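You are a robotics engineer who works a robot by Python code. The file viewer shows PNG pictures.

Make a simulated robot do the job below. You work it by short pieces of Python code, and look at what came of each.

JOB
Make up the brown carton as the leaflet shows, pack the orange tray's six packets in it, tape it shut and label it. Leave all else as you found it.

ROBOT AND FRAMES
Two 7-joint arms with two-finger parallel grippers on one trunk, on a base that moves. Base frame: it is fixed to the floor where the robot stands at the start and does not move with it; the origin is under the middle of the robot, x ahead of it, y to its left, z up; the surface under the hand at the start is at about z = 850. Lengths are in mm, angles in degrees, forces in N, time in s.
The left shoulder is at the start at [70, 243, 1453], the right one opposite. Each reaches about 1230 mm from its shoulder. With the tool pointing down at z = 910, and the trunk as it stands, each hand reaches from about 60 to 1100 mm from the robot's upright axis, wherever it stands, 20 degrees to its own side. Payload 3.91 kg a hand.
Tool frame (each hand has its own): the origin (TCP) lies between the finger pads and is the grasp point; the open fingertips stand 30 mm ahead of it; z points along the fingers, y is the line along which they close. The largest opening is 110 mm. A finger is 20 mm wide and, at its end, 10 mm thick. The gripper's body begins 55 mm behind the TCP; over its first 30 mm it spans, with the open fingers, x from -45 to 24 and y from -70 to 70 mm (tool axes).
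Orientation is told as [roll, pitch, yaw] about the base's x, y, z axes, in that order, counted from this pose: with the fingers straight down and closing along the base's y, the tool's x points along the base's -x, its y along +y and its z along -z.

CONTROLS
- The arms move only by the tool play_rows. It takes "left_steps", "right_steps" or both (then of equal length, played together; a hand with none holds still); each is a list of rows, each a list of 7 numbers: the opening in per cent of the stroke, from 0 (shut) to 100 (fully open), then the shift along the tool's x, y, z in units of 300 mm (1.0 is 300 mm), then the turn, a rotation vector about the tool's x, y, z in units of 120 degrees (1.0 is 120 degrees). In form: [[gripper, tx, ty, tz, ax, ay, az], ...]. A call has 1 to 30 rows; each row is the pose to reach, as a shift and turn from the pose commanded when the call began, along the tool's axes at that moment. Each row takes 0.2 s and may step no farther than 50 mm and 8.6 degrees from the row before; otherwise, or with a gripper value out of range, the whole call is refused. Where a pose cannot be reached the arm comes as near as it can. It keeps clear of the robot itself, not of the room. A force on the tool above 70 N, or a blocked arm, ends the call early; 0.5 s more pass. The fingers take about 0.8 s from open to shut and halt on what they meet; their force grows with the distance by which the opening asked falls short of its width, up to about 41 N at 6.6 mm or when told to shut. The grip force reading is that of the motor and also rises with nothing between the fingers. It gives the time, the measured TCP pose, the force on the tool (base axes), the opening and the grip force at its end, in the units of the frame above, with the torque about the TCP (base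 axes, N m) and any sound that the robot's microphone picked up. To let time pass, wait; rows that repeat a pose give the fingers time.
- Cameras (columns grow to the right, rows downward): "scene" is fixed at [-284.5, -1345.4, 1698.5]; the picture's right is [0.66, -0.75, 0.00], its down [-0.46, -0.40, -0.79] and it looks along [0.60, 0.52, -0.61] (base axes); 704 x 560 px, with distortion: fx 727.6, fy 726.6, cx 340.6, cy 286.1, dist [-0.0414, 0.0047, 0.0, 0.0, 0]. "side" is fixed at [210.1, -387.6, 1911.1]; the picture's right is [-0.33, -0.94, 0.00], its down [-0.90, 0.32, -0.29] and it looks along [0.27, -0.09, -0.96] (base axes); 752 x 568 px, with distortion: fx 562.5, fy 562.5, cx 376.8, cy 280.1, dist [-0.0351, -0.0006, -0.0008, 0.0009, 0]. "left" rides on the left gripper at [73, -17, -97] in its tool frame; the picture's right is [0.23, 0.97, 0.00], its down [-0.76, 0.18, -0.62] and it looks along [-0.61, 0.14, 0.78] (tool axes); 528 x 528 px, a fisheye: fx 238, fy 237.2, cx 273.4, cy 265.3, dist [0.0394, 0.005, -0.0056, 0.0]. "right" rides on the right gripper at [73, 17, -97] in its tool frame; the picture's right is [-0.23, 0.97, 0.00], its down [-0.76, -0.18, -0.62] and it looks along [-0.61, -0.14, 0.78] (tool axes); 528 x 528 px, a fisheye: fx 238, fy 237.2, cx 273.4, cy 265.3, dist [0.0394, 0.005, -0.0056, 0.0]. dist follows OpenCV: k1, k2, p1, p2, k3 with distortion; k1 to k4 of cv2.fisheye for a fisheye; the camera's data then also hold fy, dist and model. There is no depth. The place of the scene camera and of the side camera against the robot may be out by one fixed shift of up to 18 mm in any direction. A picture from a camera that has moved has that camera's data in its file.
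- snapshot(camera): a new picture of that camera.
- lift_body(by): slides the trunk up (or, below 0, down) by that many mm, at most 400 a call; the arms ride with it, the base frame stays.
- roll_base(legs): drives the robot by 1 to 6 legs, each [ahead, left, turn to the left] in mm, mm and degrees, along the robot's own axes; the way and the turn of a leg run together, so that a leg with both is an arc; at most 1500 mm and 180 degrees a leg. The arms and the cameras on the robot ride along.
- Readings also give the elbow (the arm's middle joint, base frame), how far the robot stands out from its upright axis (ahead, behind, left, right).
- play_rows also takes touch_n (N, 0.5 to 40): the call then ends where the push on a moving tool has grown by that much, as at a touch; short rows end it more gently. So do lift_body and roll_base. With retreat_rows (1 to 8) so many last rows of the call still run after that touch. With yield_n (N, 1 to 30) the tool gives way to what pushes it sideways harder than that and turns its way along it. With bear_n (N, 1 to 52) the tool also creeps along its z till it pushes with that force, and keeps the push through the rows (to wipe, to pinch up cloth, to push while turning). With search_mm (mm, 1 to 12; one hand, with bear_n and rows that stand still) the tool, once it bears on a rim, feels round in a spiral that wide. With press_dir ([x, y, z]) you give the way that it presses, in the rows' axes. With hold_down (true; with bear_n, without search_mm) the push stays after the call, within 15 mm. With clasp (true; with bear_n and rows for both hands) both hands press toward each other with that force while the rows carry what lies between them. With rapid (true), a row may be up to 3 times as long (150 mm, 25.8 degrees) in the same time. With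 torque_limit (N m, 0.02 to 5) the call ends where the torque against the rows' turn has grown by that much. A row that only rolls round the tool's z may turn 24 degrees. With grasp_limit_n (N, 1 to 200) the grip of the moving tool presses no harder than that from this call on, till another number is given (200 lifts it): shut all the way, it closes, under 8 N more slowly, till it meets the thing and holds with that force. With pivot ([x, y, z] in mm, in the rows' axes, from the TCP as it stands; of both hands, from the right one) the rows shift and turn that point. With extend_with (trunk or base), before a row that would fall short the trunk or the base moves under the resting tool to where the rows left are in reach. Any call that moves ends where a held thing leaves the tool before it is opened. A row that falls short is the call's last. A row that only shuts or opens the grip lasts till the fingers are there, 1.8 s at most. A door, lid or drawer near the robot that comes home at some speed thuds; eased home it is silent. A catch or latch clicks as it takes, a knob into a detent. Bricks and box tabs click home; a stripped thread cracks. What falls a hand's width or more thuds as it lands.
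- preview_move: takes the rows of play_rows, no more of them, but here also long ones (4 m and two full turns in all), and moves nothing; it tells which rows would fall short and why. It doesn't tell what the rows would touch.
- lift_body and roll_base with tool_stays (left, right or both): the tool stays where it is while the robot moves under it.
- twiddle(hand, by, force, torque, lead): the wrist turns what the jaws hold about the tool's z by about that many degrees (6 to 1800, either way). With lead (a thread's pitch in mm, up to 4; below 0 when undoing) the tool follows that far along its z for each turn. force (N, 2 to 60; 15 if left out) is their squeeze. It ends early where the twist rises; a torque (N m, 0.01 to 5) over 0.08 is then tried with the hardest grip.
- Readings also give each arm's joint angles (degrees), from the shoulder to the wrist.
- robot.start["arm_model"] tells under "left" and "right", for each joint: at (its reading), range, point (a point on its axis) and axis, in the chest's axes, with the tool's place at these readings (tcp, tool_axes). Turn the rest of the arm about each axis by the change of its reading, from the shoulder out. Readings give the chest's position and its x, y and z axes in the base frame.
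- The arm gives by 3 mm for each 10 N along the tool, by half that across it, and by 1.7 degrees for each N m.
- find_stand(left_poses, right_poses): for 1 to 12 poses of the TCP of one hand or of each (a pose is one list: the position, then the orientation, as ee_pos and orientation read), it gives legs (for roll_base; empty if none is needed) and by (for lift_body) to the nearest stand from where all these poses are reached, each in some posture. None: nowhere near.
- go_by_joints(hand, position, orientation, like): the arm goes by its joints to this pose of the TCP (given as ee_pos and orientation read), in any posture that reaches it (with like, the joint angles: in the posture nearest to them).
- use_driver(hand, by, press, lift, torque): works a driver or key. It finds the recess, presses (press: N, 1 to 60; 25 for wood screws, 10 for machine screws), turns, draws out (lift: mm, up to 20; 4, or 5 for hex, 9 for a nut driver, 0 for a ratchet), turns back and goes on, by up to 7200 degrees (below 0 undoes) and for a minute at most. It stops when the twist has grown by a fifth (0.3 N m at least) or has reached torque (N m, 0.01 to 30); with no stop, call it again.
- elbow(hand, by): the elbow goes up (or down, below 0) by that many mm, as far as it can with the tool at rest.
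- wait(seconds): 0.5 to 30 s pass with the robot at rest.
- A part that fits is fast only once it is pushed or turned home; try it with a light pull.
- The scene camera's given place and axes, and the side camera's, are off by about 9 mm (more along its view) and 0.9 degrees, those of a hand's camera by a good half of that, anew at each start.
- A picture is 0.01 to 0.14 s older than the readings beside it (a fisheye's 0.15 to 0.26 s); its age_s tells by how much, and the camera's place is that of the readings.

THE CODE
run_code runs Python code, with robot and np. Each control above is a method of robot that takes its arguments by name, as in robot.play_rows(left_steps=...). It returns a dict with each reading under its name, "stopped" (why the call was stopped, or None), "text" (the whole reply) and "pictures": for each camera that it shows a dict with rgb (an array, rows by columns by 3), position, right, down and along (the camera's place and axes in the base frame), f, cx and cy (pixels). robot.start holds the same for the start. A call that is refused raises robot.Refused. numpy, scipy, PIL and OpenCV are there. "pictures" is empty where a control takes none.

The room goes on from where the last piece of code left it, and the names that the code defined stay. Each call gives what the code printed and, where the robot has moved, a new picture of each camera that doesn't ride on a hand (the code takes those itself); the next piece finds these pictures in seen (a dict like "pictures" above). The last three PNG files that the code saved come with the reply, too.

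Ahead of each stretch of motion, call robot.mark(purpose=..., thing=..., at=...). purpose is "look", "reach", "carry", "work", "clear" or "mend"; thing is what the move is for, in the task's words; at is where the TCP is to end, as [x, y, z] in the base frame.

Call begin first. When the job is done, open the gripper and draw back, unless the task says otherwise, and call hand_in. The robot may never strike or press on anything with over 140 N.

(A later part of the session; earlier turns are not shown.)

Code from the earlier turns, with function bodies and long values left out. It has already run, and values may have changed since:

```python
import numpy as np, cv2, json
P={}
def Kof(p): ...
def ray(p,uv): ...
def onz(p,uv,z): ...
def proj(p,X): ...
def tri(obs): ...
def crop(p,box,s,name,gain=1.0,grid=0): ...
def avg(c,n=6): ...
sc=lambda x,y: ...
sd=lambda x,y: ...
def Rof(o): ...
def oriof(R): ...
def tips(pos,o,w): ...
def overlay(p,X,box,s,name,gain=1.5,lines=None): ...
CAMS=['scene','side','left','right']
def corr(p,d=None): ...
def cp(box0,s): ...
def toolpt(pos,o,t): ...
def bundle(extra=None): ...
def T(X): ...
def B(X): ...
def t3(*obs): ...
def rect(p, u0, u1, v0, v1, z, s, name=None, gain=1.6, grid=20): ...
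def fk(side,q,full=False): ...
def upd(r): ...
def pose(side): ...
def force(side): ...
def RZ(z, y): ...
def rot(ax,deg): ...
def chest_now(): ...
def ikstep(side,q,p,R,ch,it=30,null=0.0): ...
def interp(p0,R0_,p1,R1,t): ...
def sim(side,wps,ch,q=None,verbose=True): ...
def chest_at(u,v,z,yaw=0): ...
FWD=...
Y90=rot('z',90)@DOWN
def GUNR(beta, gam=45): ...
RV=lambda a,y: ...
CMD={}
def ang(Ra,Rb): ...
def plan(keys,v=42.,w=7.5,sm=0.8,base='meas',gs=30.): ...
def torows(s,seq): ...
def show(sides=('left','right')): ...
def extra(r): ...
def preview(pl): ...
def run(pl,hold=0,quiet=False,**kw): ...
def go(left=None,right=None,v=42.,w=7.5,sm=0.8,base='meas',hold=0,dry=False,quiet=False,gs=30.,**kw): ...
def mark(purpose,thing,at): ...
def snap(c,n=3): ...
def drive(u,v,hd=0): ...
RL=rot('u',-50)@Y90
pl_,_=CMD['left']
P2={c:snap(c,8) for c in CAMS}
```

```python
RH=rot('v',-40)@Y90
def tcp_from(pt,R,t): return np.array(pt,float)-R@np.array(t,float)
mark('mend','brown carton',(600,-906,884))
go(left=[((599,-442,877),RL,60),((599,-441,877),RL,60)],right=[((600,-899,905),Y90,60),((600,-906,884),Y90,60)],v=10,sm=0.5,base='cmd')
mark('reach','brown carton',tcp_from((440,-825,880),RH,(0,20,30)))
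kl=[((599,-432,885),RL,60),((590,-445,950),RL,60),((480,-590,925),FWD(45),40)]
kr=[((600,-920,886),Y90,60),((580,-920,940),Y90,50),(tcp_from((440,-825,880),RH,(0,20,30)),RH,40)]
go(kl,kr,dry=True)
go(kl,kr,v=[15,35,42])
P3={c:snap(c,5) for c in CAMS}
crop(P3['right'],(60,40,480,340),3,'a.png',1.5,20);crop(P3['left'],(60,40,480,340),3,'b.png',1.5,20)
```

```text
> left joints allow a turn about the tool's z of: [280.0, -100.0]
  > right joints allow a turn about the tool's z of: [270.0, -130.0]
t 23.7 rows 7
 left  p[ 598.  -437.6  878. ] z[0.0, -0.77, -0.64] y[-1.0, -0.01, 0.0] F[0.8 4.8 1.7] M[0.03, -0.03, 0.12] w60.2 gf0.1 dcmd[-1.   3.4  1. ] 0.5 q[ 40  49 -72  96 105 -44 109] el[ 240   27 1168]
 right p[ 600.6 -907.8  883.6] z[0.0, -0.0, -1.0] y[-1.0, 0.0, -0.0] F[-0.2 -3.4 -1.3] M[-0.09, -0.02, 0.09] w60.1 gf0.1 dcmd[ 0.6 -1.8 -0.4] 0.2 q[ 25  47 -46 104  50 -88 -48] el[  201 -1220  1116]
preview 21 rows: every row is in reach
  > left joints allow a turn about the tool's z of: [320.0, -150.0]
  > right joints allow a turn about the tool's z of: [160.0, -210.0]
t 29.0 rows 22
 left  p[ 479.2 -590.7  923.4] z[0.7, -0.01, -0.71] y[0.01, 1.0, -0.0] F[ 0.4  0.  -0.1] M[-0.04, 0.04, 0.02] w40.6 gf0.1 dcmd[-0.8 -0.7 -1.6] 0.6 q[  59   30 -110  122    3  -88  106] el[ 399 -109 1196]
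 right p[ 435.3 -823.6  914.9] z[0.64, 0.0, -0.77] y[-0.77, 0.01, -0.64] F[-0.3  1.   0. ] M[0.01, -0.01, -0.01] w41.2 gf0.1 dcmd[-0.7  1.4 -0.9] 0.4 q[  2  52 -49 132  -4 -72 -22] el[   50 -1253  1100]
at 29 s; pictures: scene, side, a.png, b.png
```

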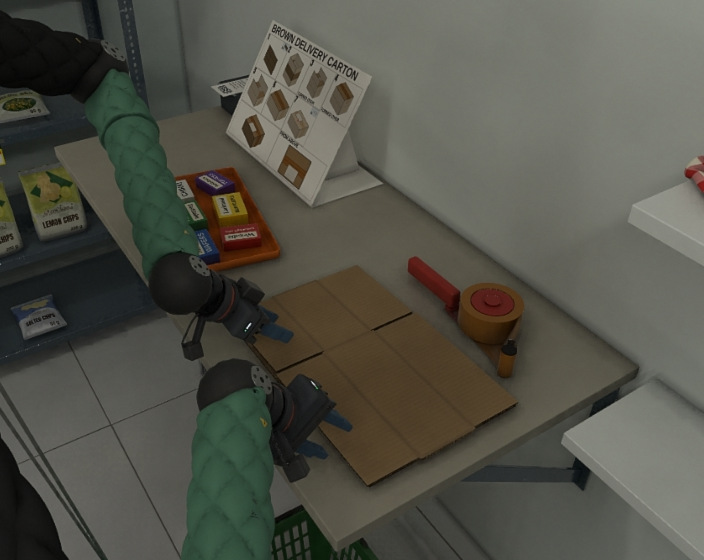

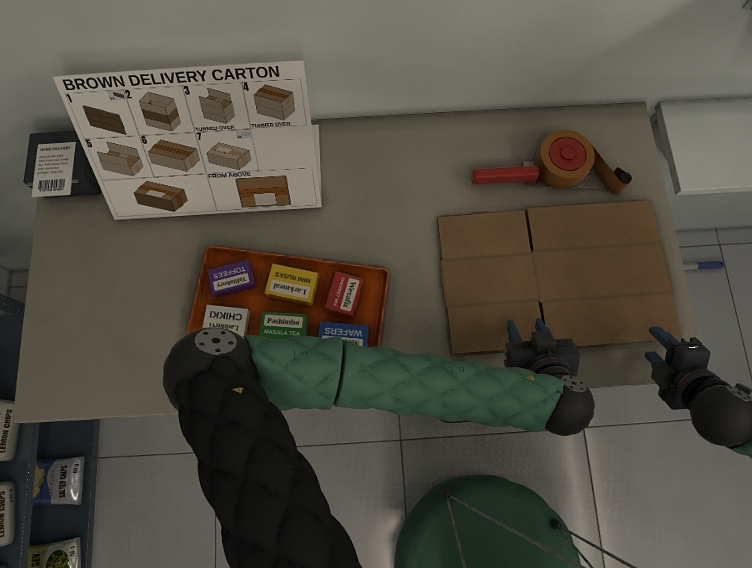

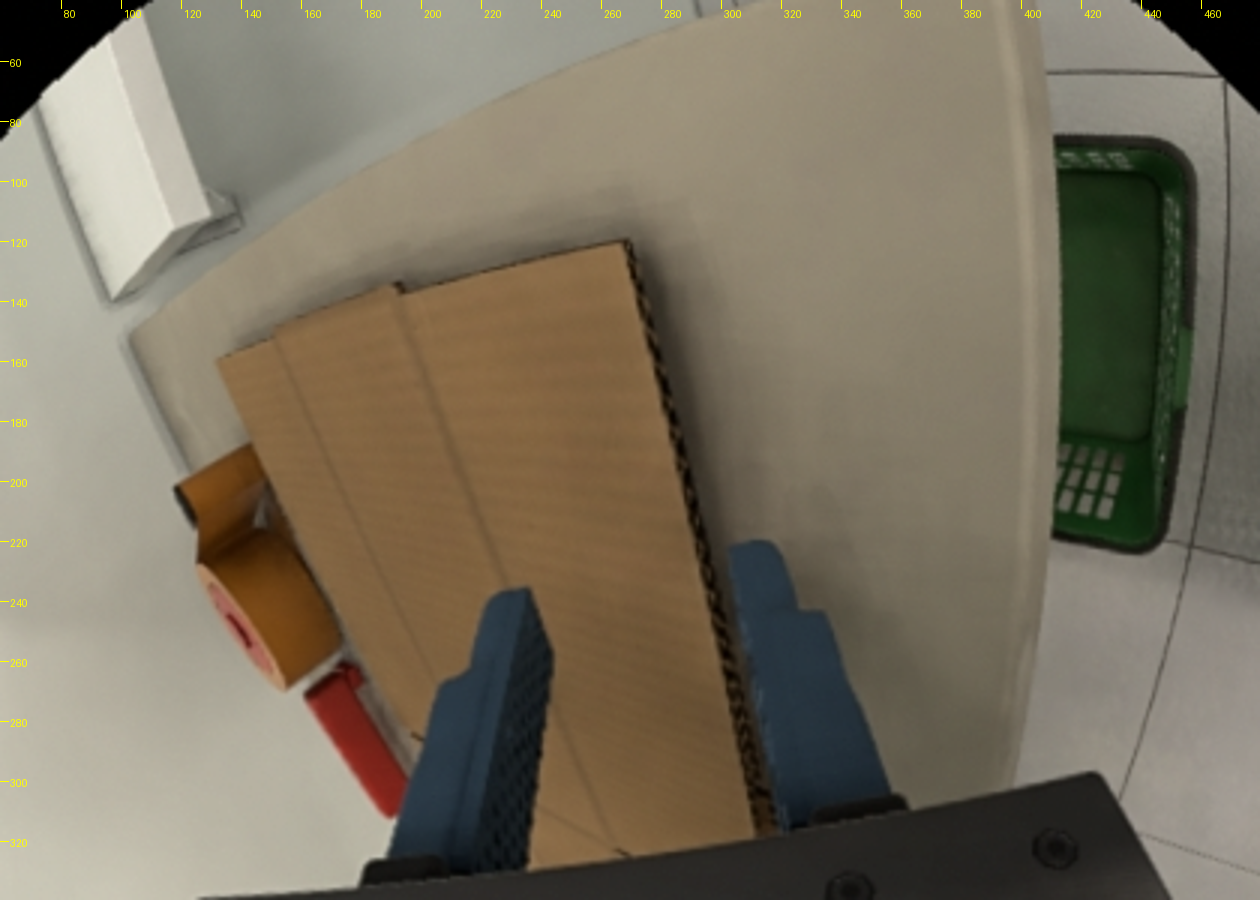

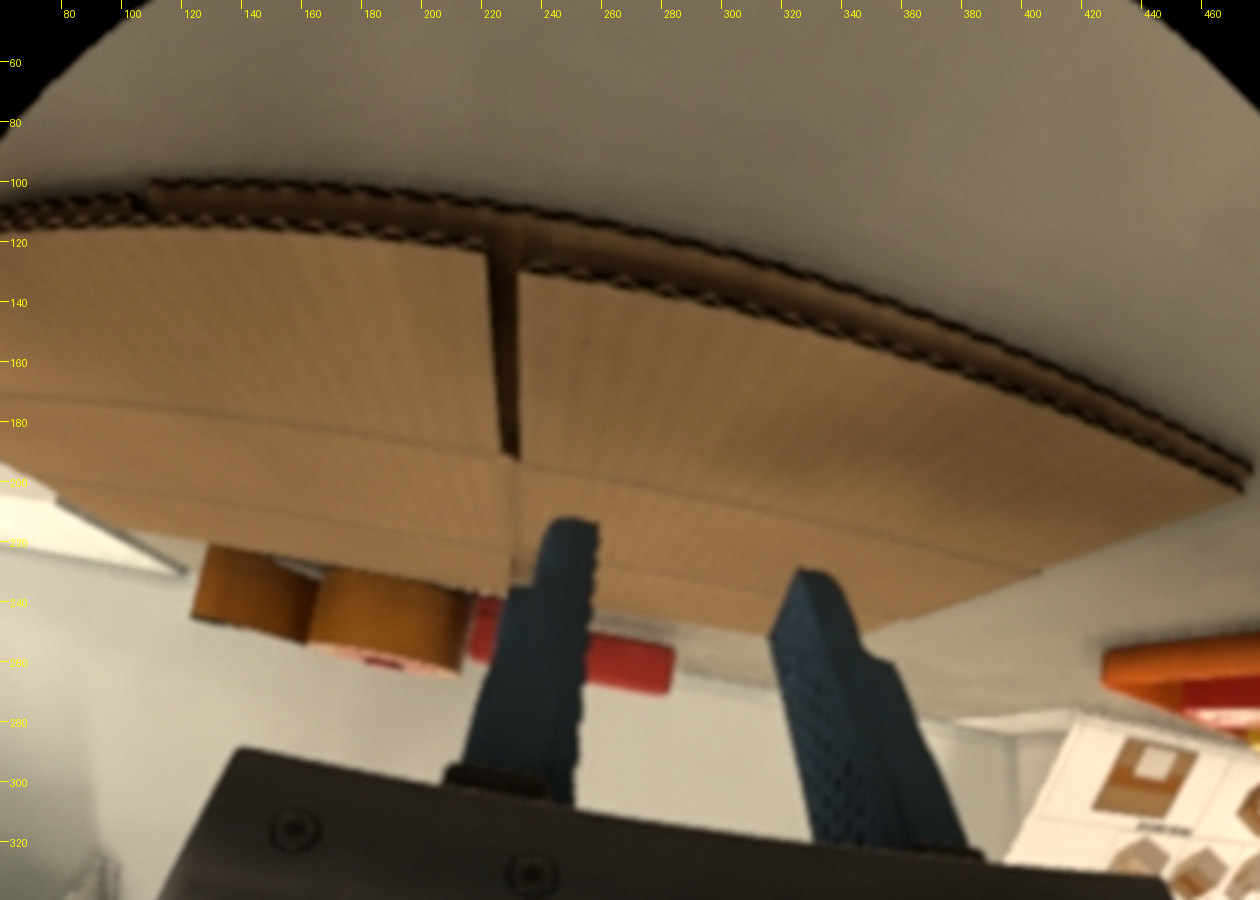

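```python
h=cp((60,40),3)
print('top long slot corner',T(onz(P3['left'],h(486,253),862.5)),'nearL',T(onz(P3['left'],h(1243,492),857.5)),'bot slot',T(onz(P3['left'],h(150,188),853.4)),'crease',T(onz(P3['left'],h(517,462),862.5)))
print('right cam nearR',T(onz(P3['right'],h(622,243),861)),T(onz(P3['right'],h(752,835),862)),T(onz(P3['right'],h(399,296),861)))
mark('work','brown carton',(480,-570,886))
go(left=[((480,-572,896),FWD(45),80)],v=15,quiet=True)
go(left=[((480,-572,870),FWD(45),80)],v=4,sm=0,touch_n=6)
p,R=pose('left'); go(left=[(p+[0,0,-7],None,80)],v=4,sm=0,base='cmd',hold=2)
crop(snap('left'),(0,40,480,340),2.8,'a.png',1.8,20);crop(snap('right'),(60,40,480,340),3,'b.png',1.5,20)
```

```text
top long slot corner [[ 461.1 -640.9  862.5]] nearL [[ 463.1 -461.   857.5]] bot slot [[ 459.6 -713.9  853.4]] crease [[ 554.6 -636.2  862.5]]
right cam nearR [[ 462.4 -892.6  861. ]] [[ 463.  -703.5  862. ]] [[ 552.2 -893.2  861. ]]
  > left joints allow a turn about the tool's z of: [310.0, -150.0]
  > stopped in row 4 (left hand): the force on the tool changed by as much as was asked; the commanded pose now lies on the row's line, as far along as the tool got
STOPPED: stopped in row 4 (left hand): the force on the tool changed by as much as was asked; the commanded pose now lies on the row's line, as far along as the tool got
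t 31.7 rows 7
 left  p[ 478.9 -571.7  889.8] z[0.71, -0.0, -0.71] y[-0.0, 1.0, -0.0] F[0.1 0.9 1.1] M[-0.04, 0.01, -0.01] w79.6 gf0.1 dcmd[-0.1  0.1  0.2] 0.0 q[  57   32 -111  120    0  -85  107] el[ 384  -97 1185]
  > left_mean force: [-0.3, 2.67, 17.05]
  > right_mean force: [-0.51, -0.11, 0.14]
  > left joints allow a turn about the tool's z of: [310.0, -150.0]
t 32.6 rows 4
 left  p[ 479.7 -570.4  888.9] z[0.71, -0.01, -0.7] y[0.0, 1.0, -0.02] F[-0.9  3.2 16.8] M[-0.64, -0.22, 0.01] w78.9 gf0.1 dcmd[0.8 1.4 6.1] 1.1 q[  57   32 -111  120   -1  -84  108] el[ 383  -98 1182]
at 33 s; pictures: scene, side, a.png, b.png
```

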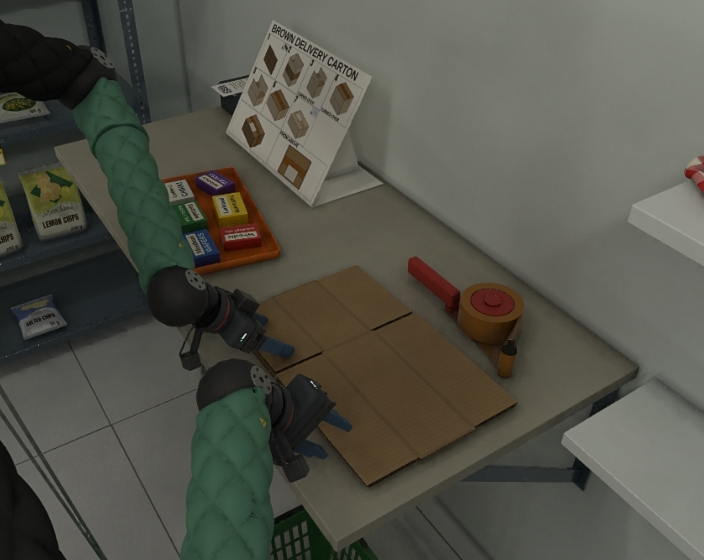

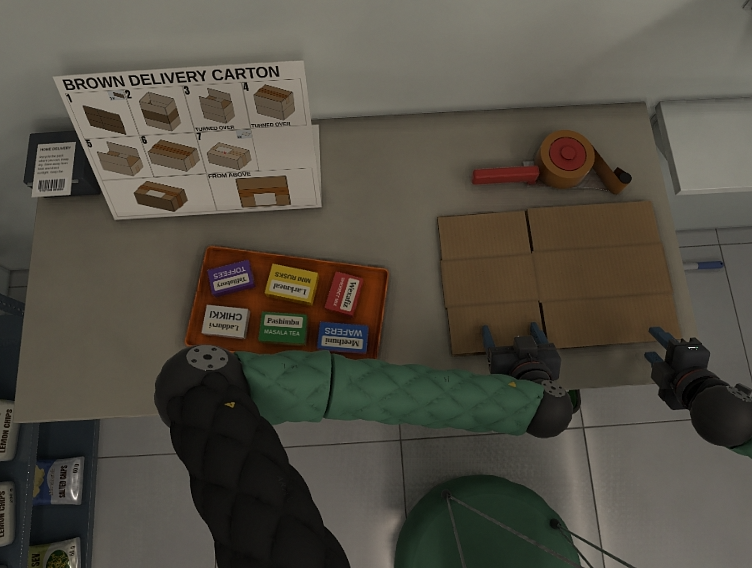

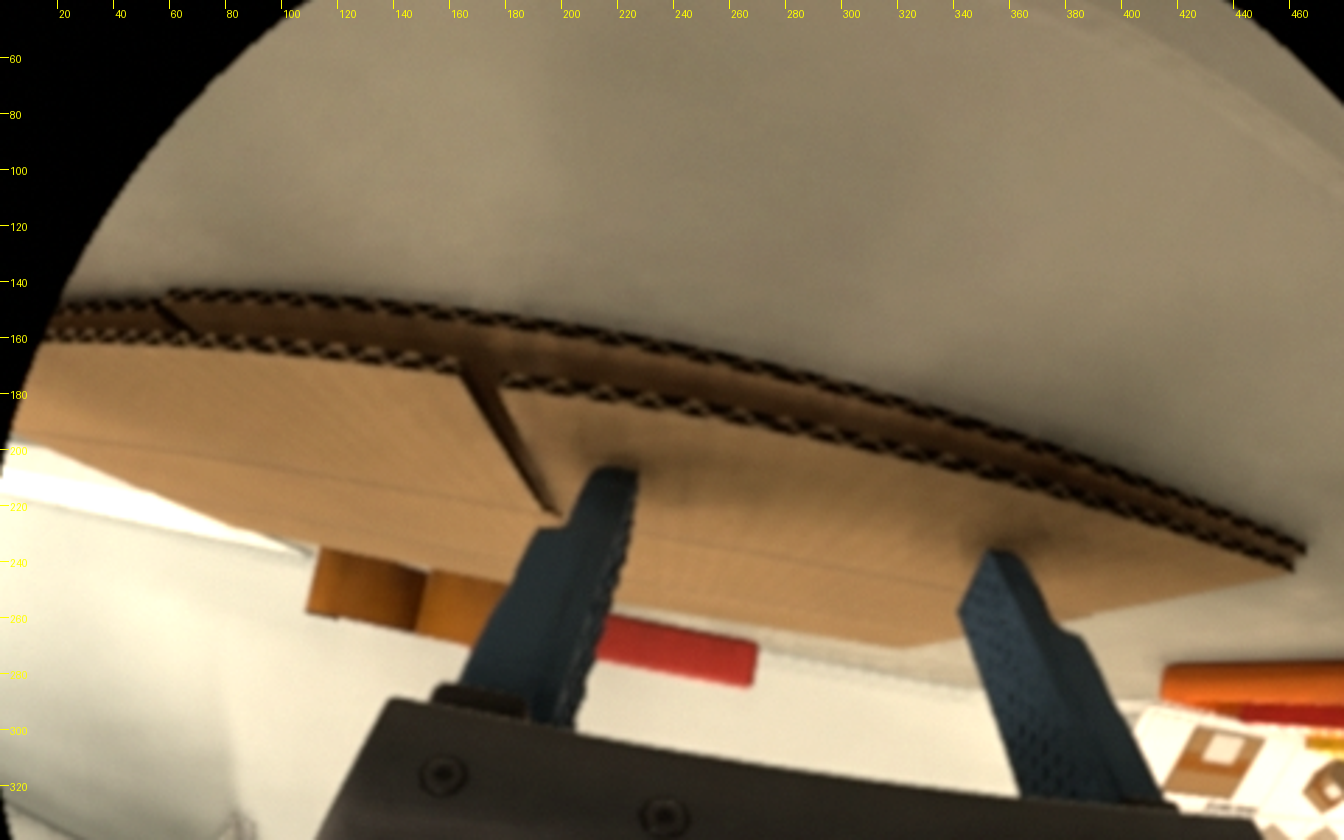

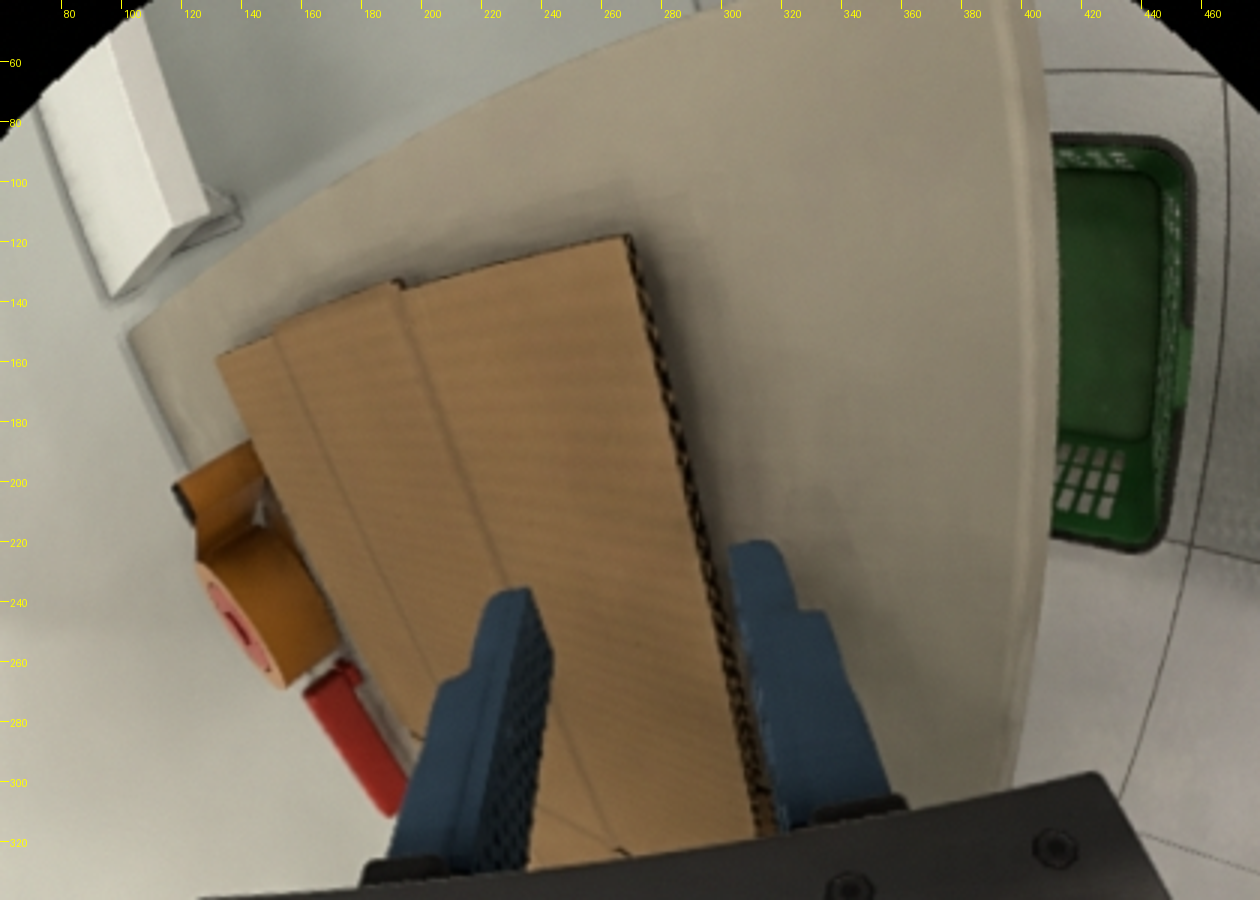

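```python
CR=(0,20.3,30)
mark('reach','carton flap',tcp_from((463,-795,857),RH,CR))
go(right=[(tcp_from((451,-795,858),RH,CR),RH,40)],v=15,quiet=True)
go(right=[(tcp_from((456,-795,857.2),RH,CR),RH,40),(tcp_from((470,-795,857.2),RH,CR),RH,40)],v=3,sm=0,touch_n=3)
p,R=pose('right'); print('corner',p+R@np.array(CR)); show(('left',))
crop(snap('right'),(160,100,420,340),4.5,'b.png',1.5,20)
```

```text
> right joints allow a turn about the tool's z of: [150.0, -210.0]
  > stopped in row 6 (right hand): the force on the tool changed by as much as was asked; the commanded pose now lies on the row's line, as far along as the tool got
STOPPED: stopped in row 6 (right hand): the force on the tool changed by as much as was asked; the commanded pose now lies on the row's line, as far along as the tool got
t 35.8 rows 7
 right p[ 457.9 -795.   893.5] z[0.64, -0.0, -0.77] y[-0.77, 0.0, -0.64] F[0.4 0.6 0.4] M[0.03, 0.02, 0.01] w41.2 gf0.0 dcmd[0.1 0.1 0.1] 0.0 q[  5  47 -50 128  -4 -72 -24] el[   69 -1220  1068]
corner [ 461.5 -795.   857.5]
 left  p[ 479.6 -572.5  889.8] z[0.71, -0.02, -0.7] y[-0.0, 1.0, -0.02] F[1.5 0.8 2. ] M[-0.1, -0.07, 0.03] w79.5 gf0.0 dcmd[ 0.7 -0.8  7. ] 1.3 q[  57   32 -111  120   -1  -84  108] el[ 380  -91 1184]
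at 36 s; pictures: scene, side, b.png
```

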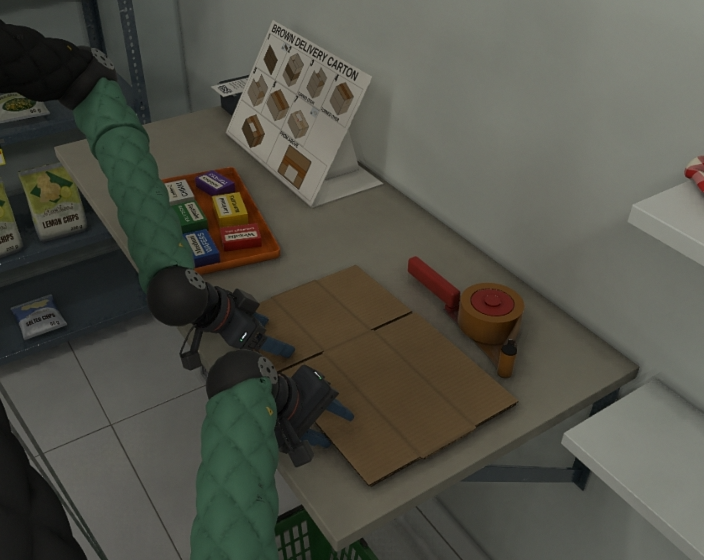

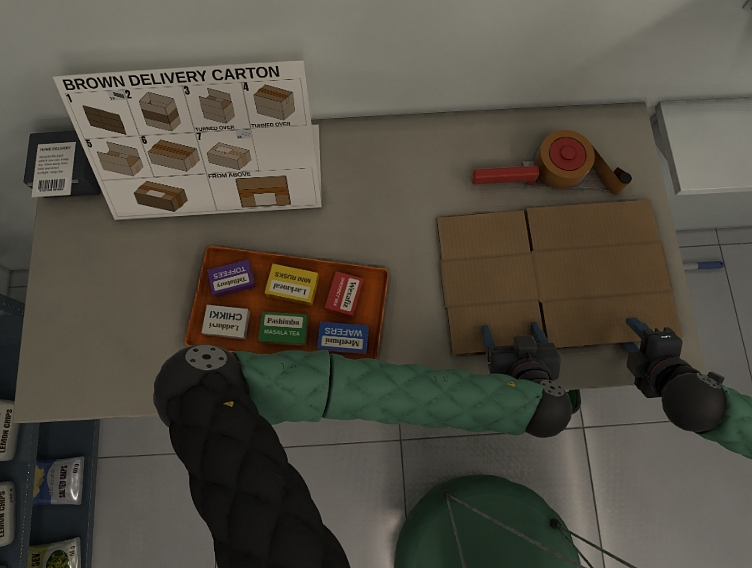

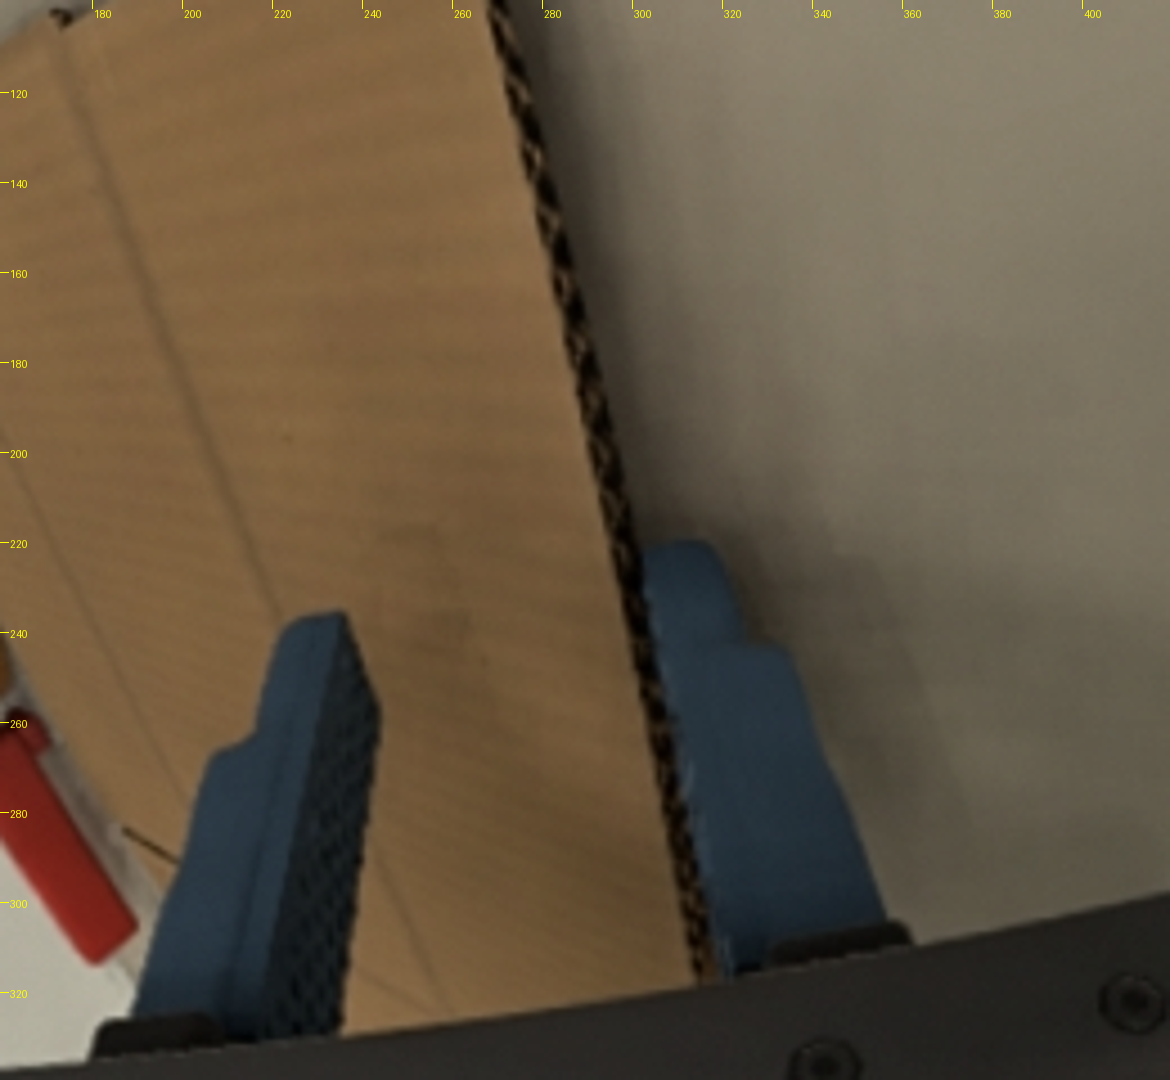

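```python
_run=run
def run(pl,hold=0,quiet=False,**kw):
    r=_run(pl,hold,quiet,**kw)
    if r['stopped']:
        for s in('left','right'): CMD[s]=pose(s)
    return r
for s in('left','right'): CMD[s]=pose(s)
pL=pose('left')[0]+[0,0,-7]
Cs=[(461.5,857.5),(464.5,858),(466.8,872.5),(471.8,885),(487,898)]
mark('work','carton flap',tcp_from((487,-795,898),RH,CR))
go(left=[(pL,None,80)]*5,right=[(tcp_from((u,-795,z),RH,CR),RH,40) for u,z in Cs],v=[5,3,6,8,10],sm=0.5,base='cmd',hold=2)
crop(snap('right'),(60,40,480,340),3,'b.png',1.5,20);crop(snap('left'),(0,40,480,340),2.8,'a.png',1.8,20)
```

```text
> left_mean force: [0.29, 0.61, 17.21]
  > right_mean force: [-0.46, -0.13, -0.07]
  > left joints allow a turn about the tool's z of: [310.0, -150.0]
  > right joints allow a turn about the tool's z of: [150.0, -210.0]
t 38.4 rows 13
 left  p[ 479.8 -569.8  887.2] z[0.72, -0.02, -0.69] y[0.0, 1.0, -0.03] F[ 0.4  1.3 16.2] M[-0.36, -0.29, 0.0] w79.5 gf0.1 dcmd[0.2 2.7 4.4] 0.8 q[  56   32 -111  120   -2  -84  108] el[ 377  -92 1182]
 right p[ 482.4 -793.5  936.6] z[0.64, -0.0, -0.77] y[-0.77, 0.0, -0.64] F[-1.  -0.4 -0.3] M[-0.04, -0.02, -0.02] w41.2 gf0.2 dcmd[-0.9  1.5  2.6] 0.0 q[  8  47 -49 130   0 -76 -26] el[   92 -1219  1071]
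at 38 s; pictures: scene, side, b.png, a.png
```

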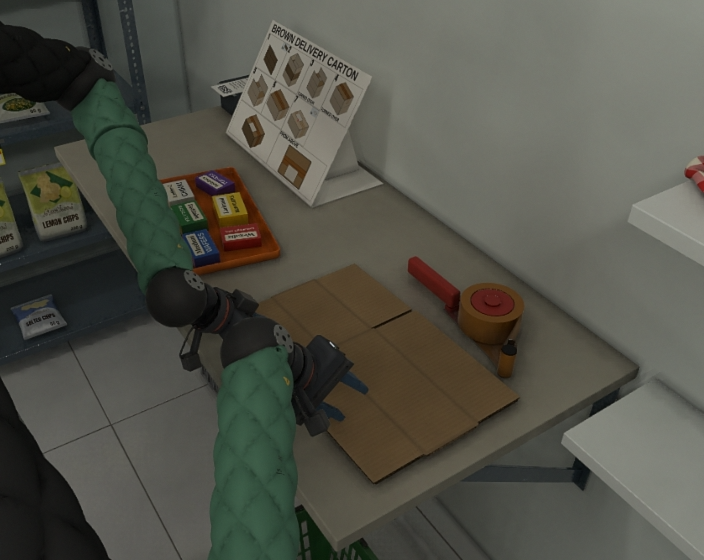

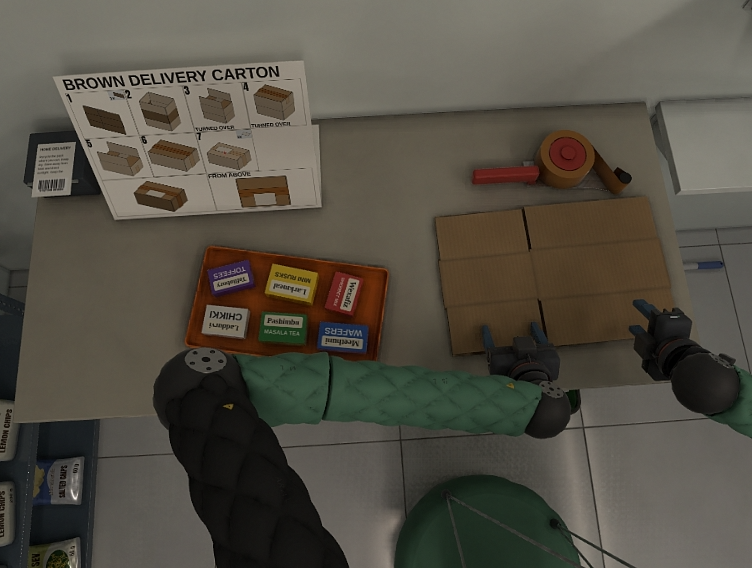

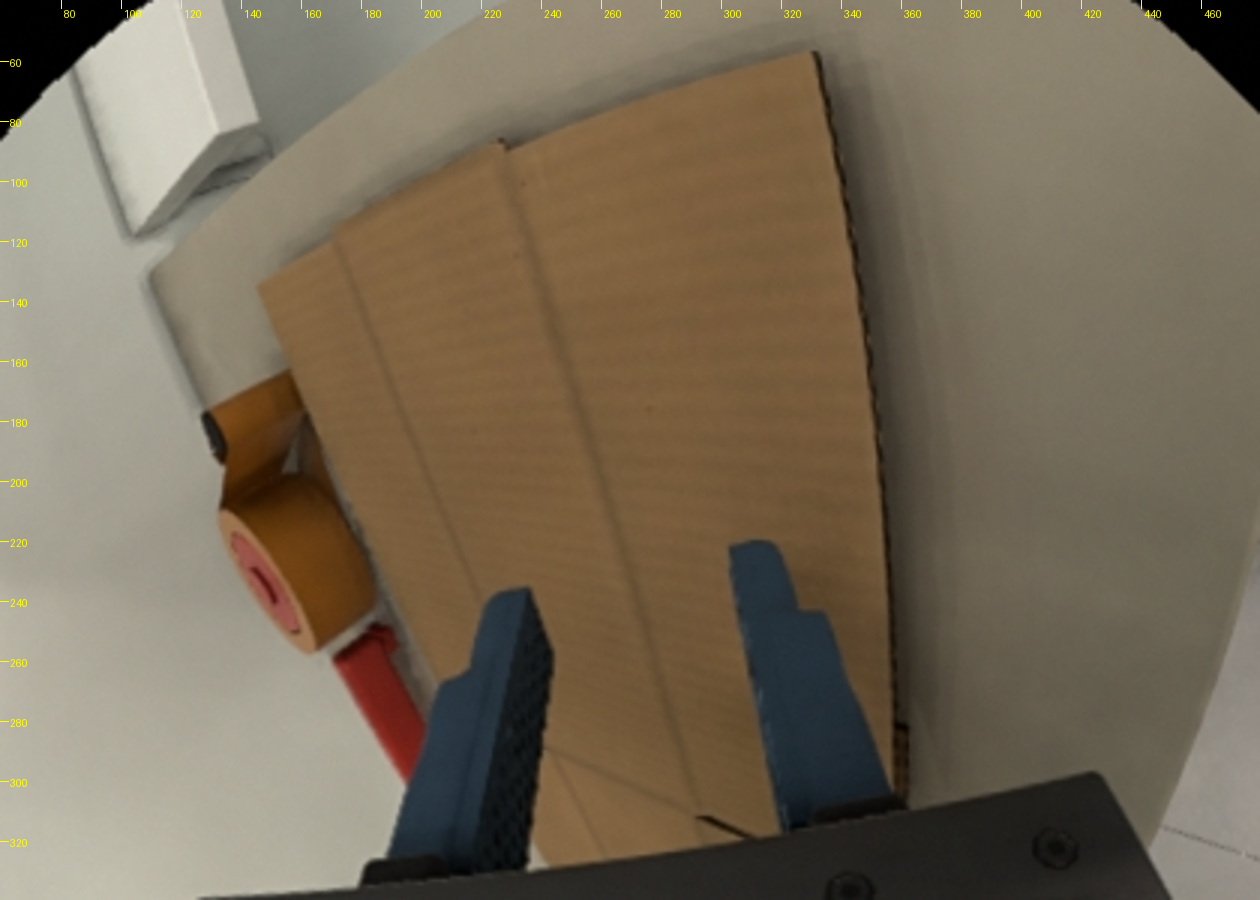

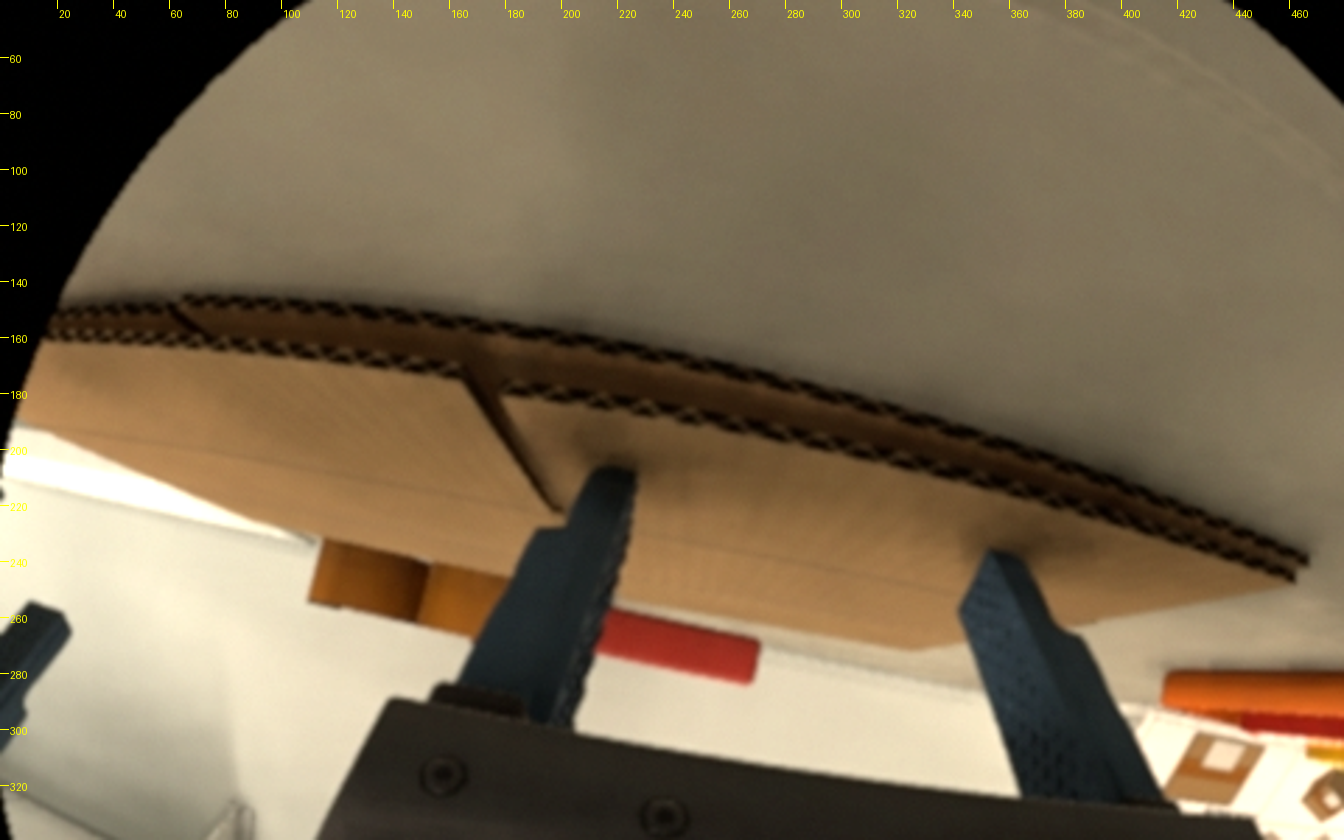

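```python
pr=snap('right',5); h=cp((60,40),3)
e=T(onz(pr,[h(812,53),h(867,420),h(889,700),h(510,152),h(695,817)],861.3)); print(e)
ue=np.interp(-755,e[:3,1],e[:3,0]); print('edge',ue)
RH=rot('v',-35)@Y90
mark('mend','carton flap',tcp_from((ue,-755,855.6),RH,CR))
pL,RLc=CMD['left']; pL2=pL+[0,0,-7]; RL2=rot('u',-1.0)@RLc
go(left=[(pL2,RL2,80),None],right=[(tcp_from((ue-14,-765,880),RH,CR),RH,40),(tcp_from((ue-7,-755,856.0),RH,CR),RH,40)],v=[20,12],base={'left':'cmd','right':'meas'},hold=2)
p,R=pose('right'); print('corner',p+R@np.array(CR))
```

```text
[[ 470.6 -895.6  861.3]
 [ 470.2 -817.6  861.3]
 [ 467.8 -736.3  861.3]
 [ 559.2 -893.9  861.3]
 [ 559.7 -633.5  861.3]]
edge 468.3597160536395
  > left_mean force: [0.53, 1.83, 37.43]
  > right_mean force: [-0.53, -1.58, 2.47]
  > left joints allow a turn about the tool's z of: [310.0, -150.0]
  > right joints allow a turn about the tool's z of: [140.0, -210.0]
t 40.3 rows 9
 left  p[ 479.7 -573.   886.6] z[0.73, -0.03, -0.68] y[0.0, 1.0, -0.04] F[-0.1  1.5 37.8] M[0.02, -0.57, 0.02] w79.5 gf0.0 dcmd[ 0.  -0.4 10.8] 1.2 q[  56   32 -110  119   -3  -84  108] el[ 374  -93 1177]
 right p[ 459.9 -756.4  892.9] z[0.57, -0.0, -0.82] y[-0.82, -0.0, -0.57] F[-1.3 -1.7  3.3] M[-0.05, 0.06, 0.02] w41.1 gf0.1 dcmd[-0.9 -1.4  0.7] 0.2 q[  8  42 -52 126   0 -78 -26] el[   91 -1187  1042]
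corner [ 460.4 -756.5  856.7]
at 40 s; pictures: scene, side
```

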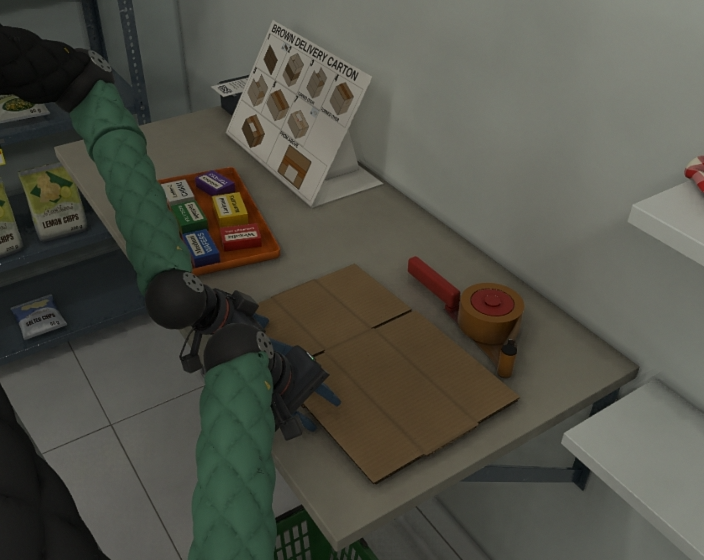

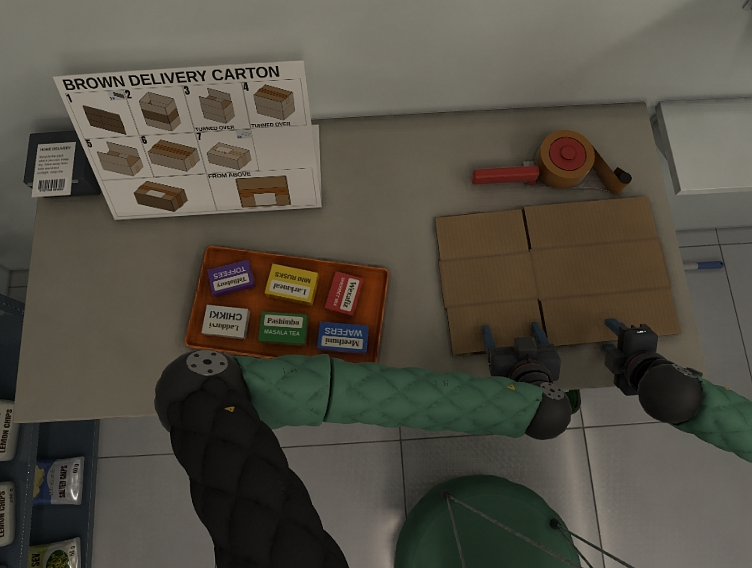

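```python
RH=rot('v',-30)@Y90
mark('work','carton flap',tcp_from((476,-756,864),RH,CR))
go(right=[(tcp_from((466,-756,856),RH,CR),RH,40),(tcp_from((476,-756,856),RH,CR),RH,40)],v=5,sm=0.4,base='cmd',hold=2)
p,R=pose('right'); print('corner',p+R@np.array(CR)); show(('left',))
crop(snap('right'),(200,140,400,340),5,'a.png',1.7,20)
go(right=[(tcp_from((477.5,-756,866),RH,CR),RH,40)],v=4,sm=0.4,base='cmd',hold=2)
p,R=pose('right'); print('corner',p+R@np.array(CR)); show(('left',))
crop(snap('right'),(200,140,400,340),5,'b.png',1.7,20);crop(snap('left'),(0,100,300,300),4,'c.png',1.8,20)
```

```text
> left_mean force: [0.99, 1.47, 36.67]
  > right_mean force: [-8.99, 0.07, 1.38]
  > right joints allow a turn about the tool's z of: [140.0, -210.0]
t 41.8 rows 7
 right p[ 474.9 -755.8  891.7] z[0.49, -0.0, -0.87] y[-0.87, -0.01, -0.49] F[-8.4 -2.  -0.5] M[-0.07, 0.29, 0.08] w42.0 gf3.2 dcmd[-3.6  0.2 -0.4] 0.5 q[ 11  41 -51 124   8 -81 -29] el[  111 -1181  1042]
corner [ 472.1 -756.   855.6]
 left  p[ 479.6 -573.1  886.6] z[0.73, -0.03, -0.68] y[0.0, 1.0, -0.04] F[ 1.7  1.  36.5] M[0.0, -0.54, 0.01] w79.5 gf0.1 dcmd[-0.1 -0.5 10.8] 1.2 q[  56   32 -110  119   -3  -84  108] el[ 374  -93 1177]
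  > left_mean force: [0.57, 1.08, 36.3]
  > right_mean force: [-7.18, 0.57, -1.3]
  > right joints allow a turn about the tool's z of: [150.0, -210.0]
t 43.1 rows 6
 right p[ 476.6 -755.8  901.3] z[0.49, -0.0, -0.87] y[-0.87, -0.01, -0.49] F[-7.1 -1.3 -0.9] M[-0.07, 0.23, 0.05] w42.0 gf3.5 dcmd[-3.5  0.2 -0.8] 0.5 q[ 11  42 -50 125   8 -82 -30] el[  117 -1183  1043]
corner [ 473.8 -756.   865.2]
 left  p[ 479.9 -573.   886.6] z[0.73, -0.03, -0.68] y[0.0, 1.0, -0.04] F[ 0.6  1.8 36.3] M[0.08, -0.57, 0.04] w79.5 gf0.4 dcmd[ 0.2 -0.5 10.8] 1.2 q[  56   32 -110  119   -3  -84  108] el[ 374  -93 1177]
at 43 s; pictures: scene, side, a.png, b.png, c.png
```

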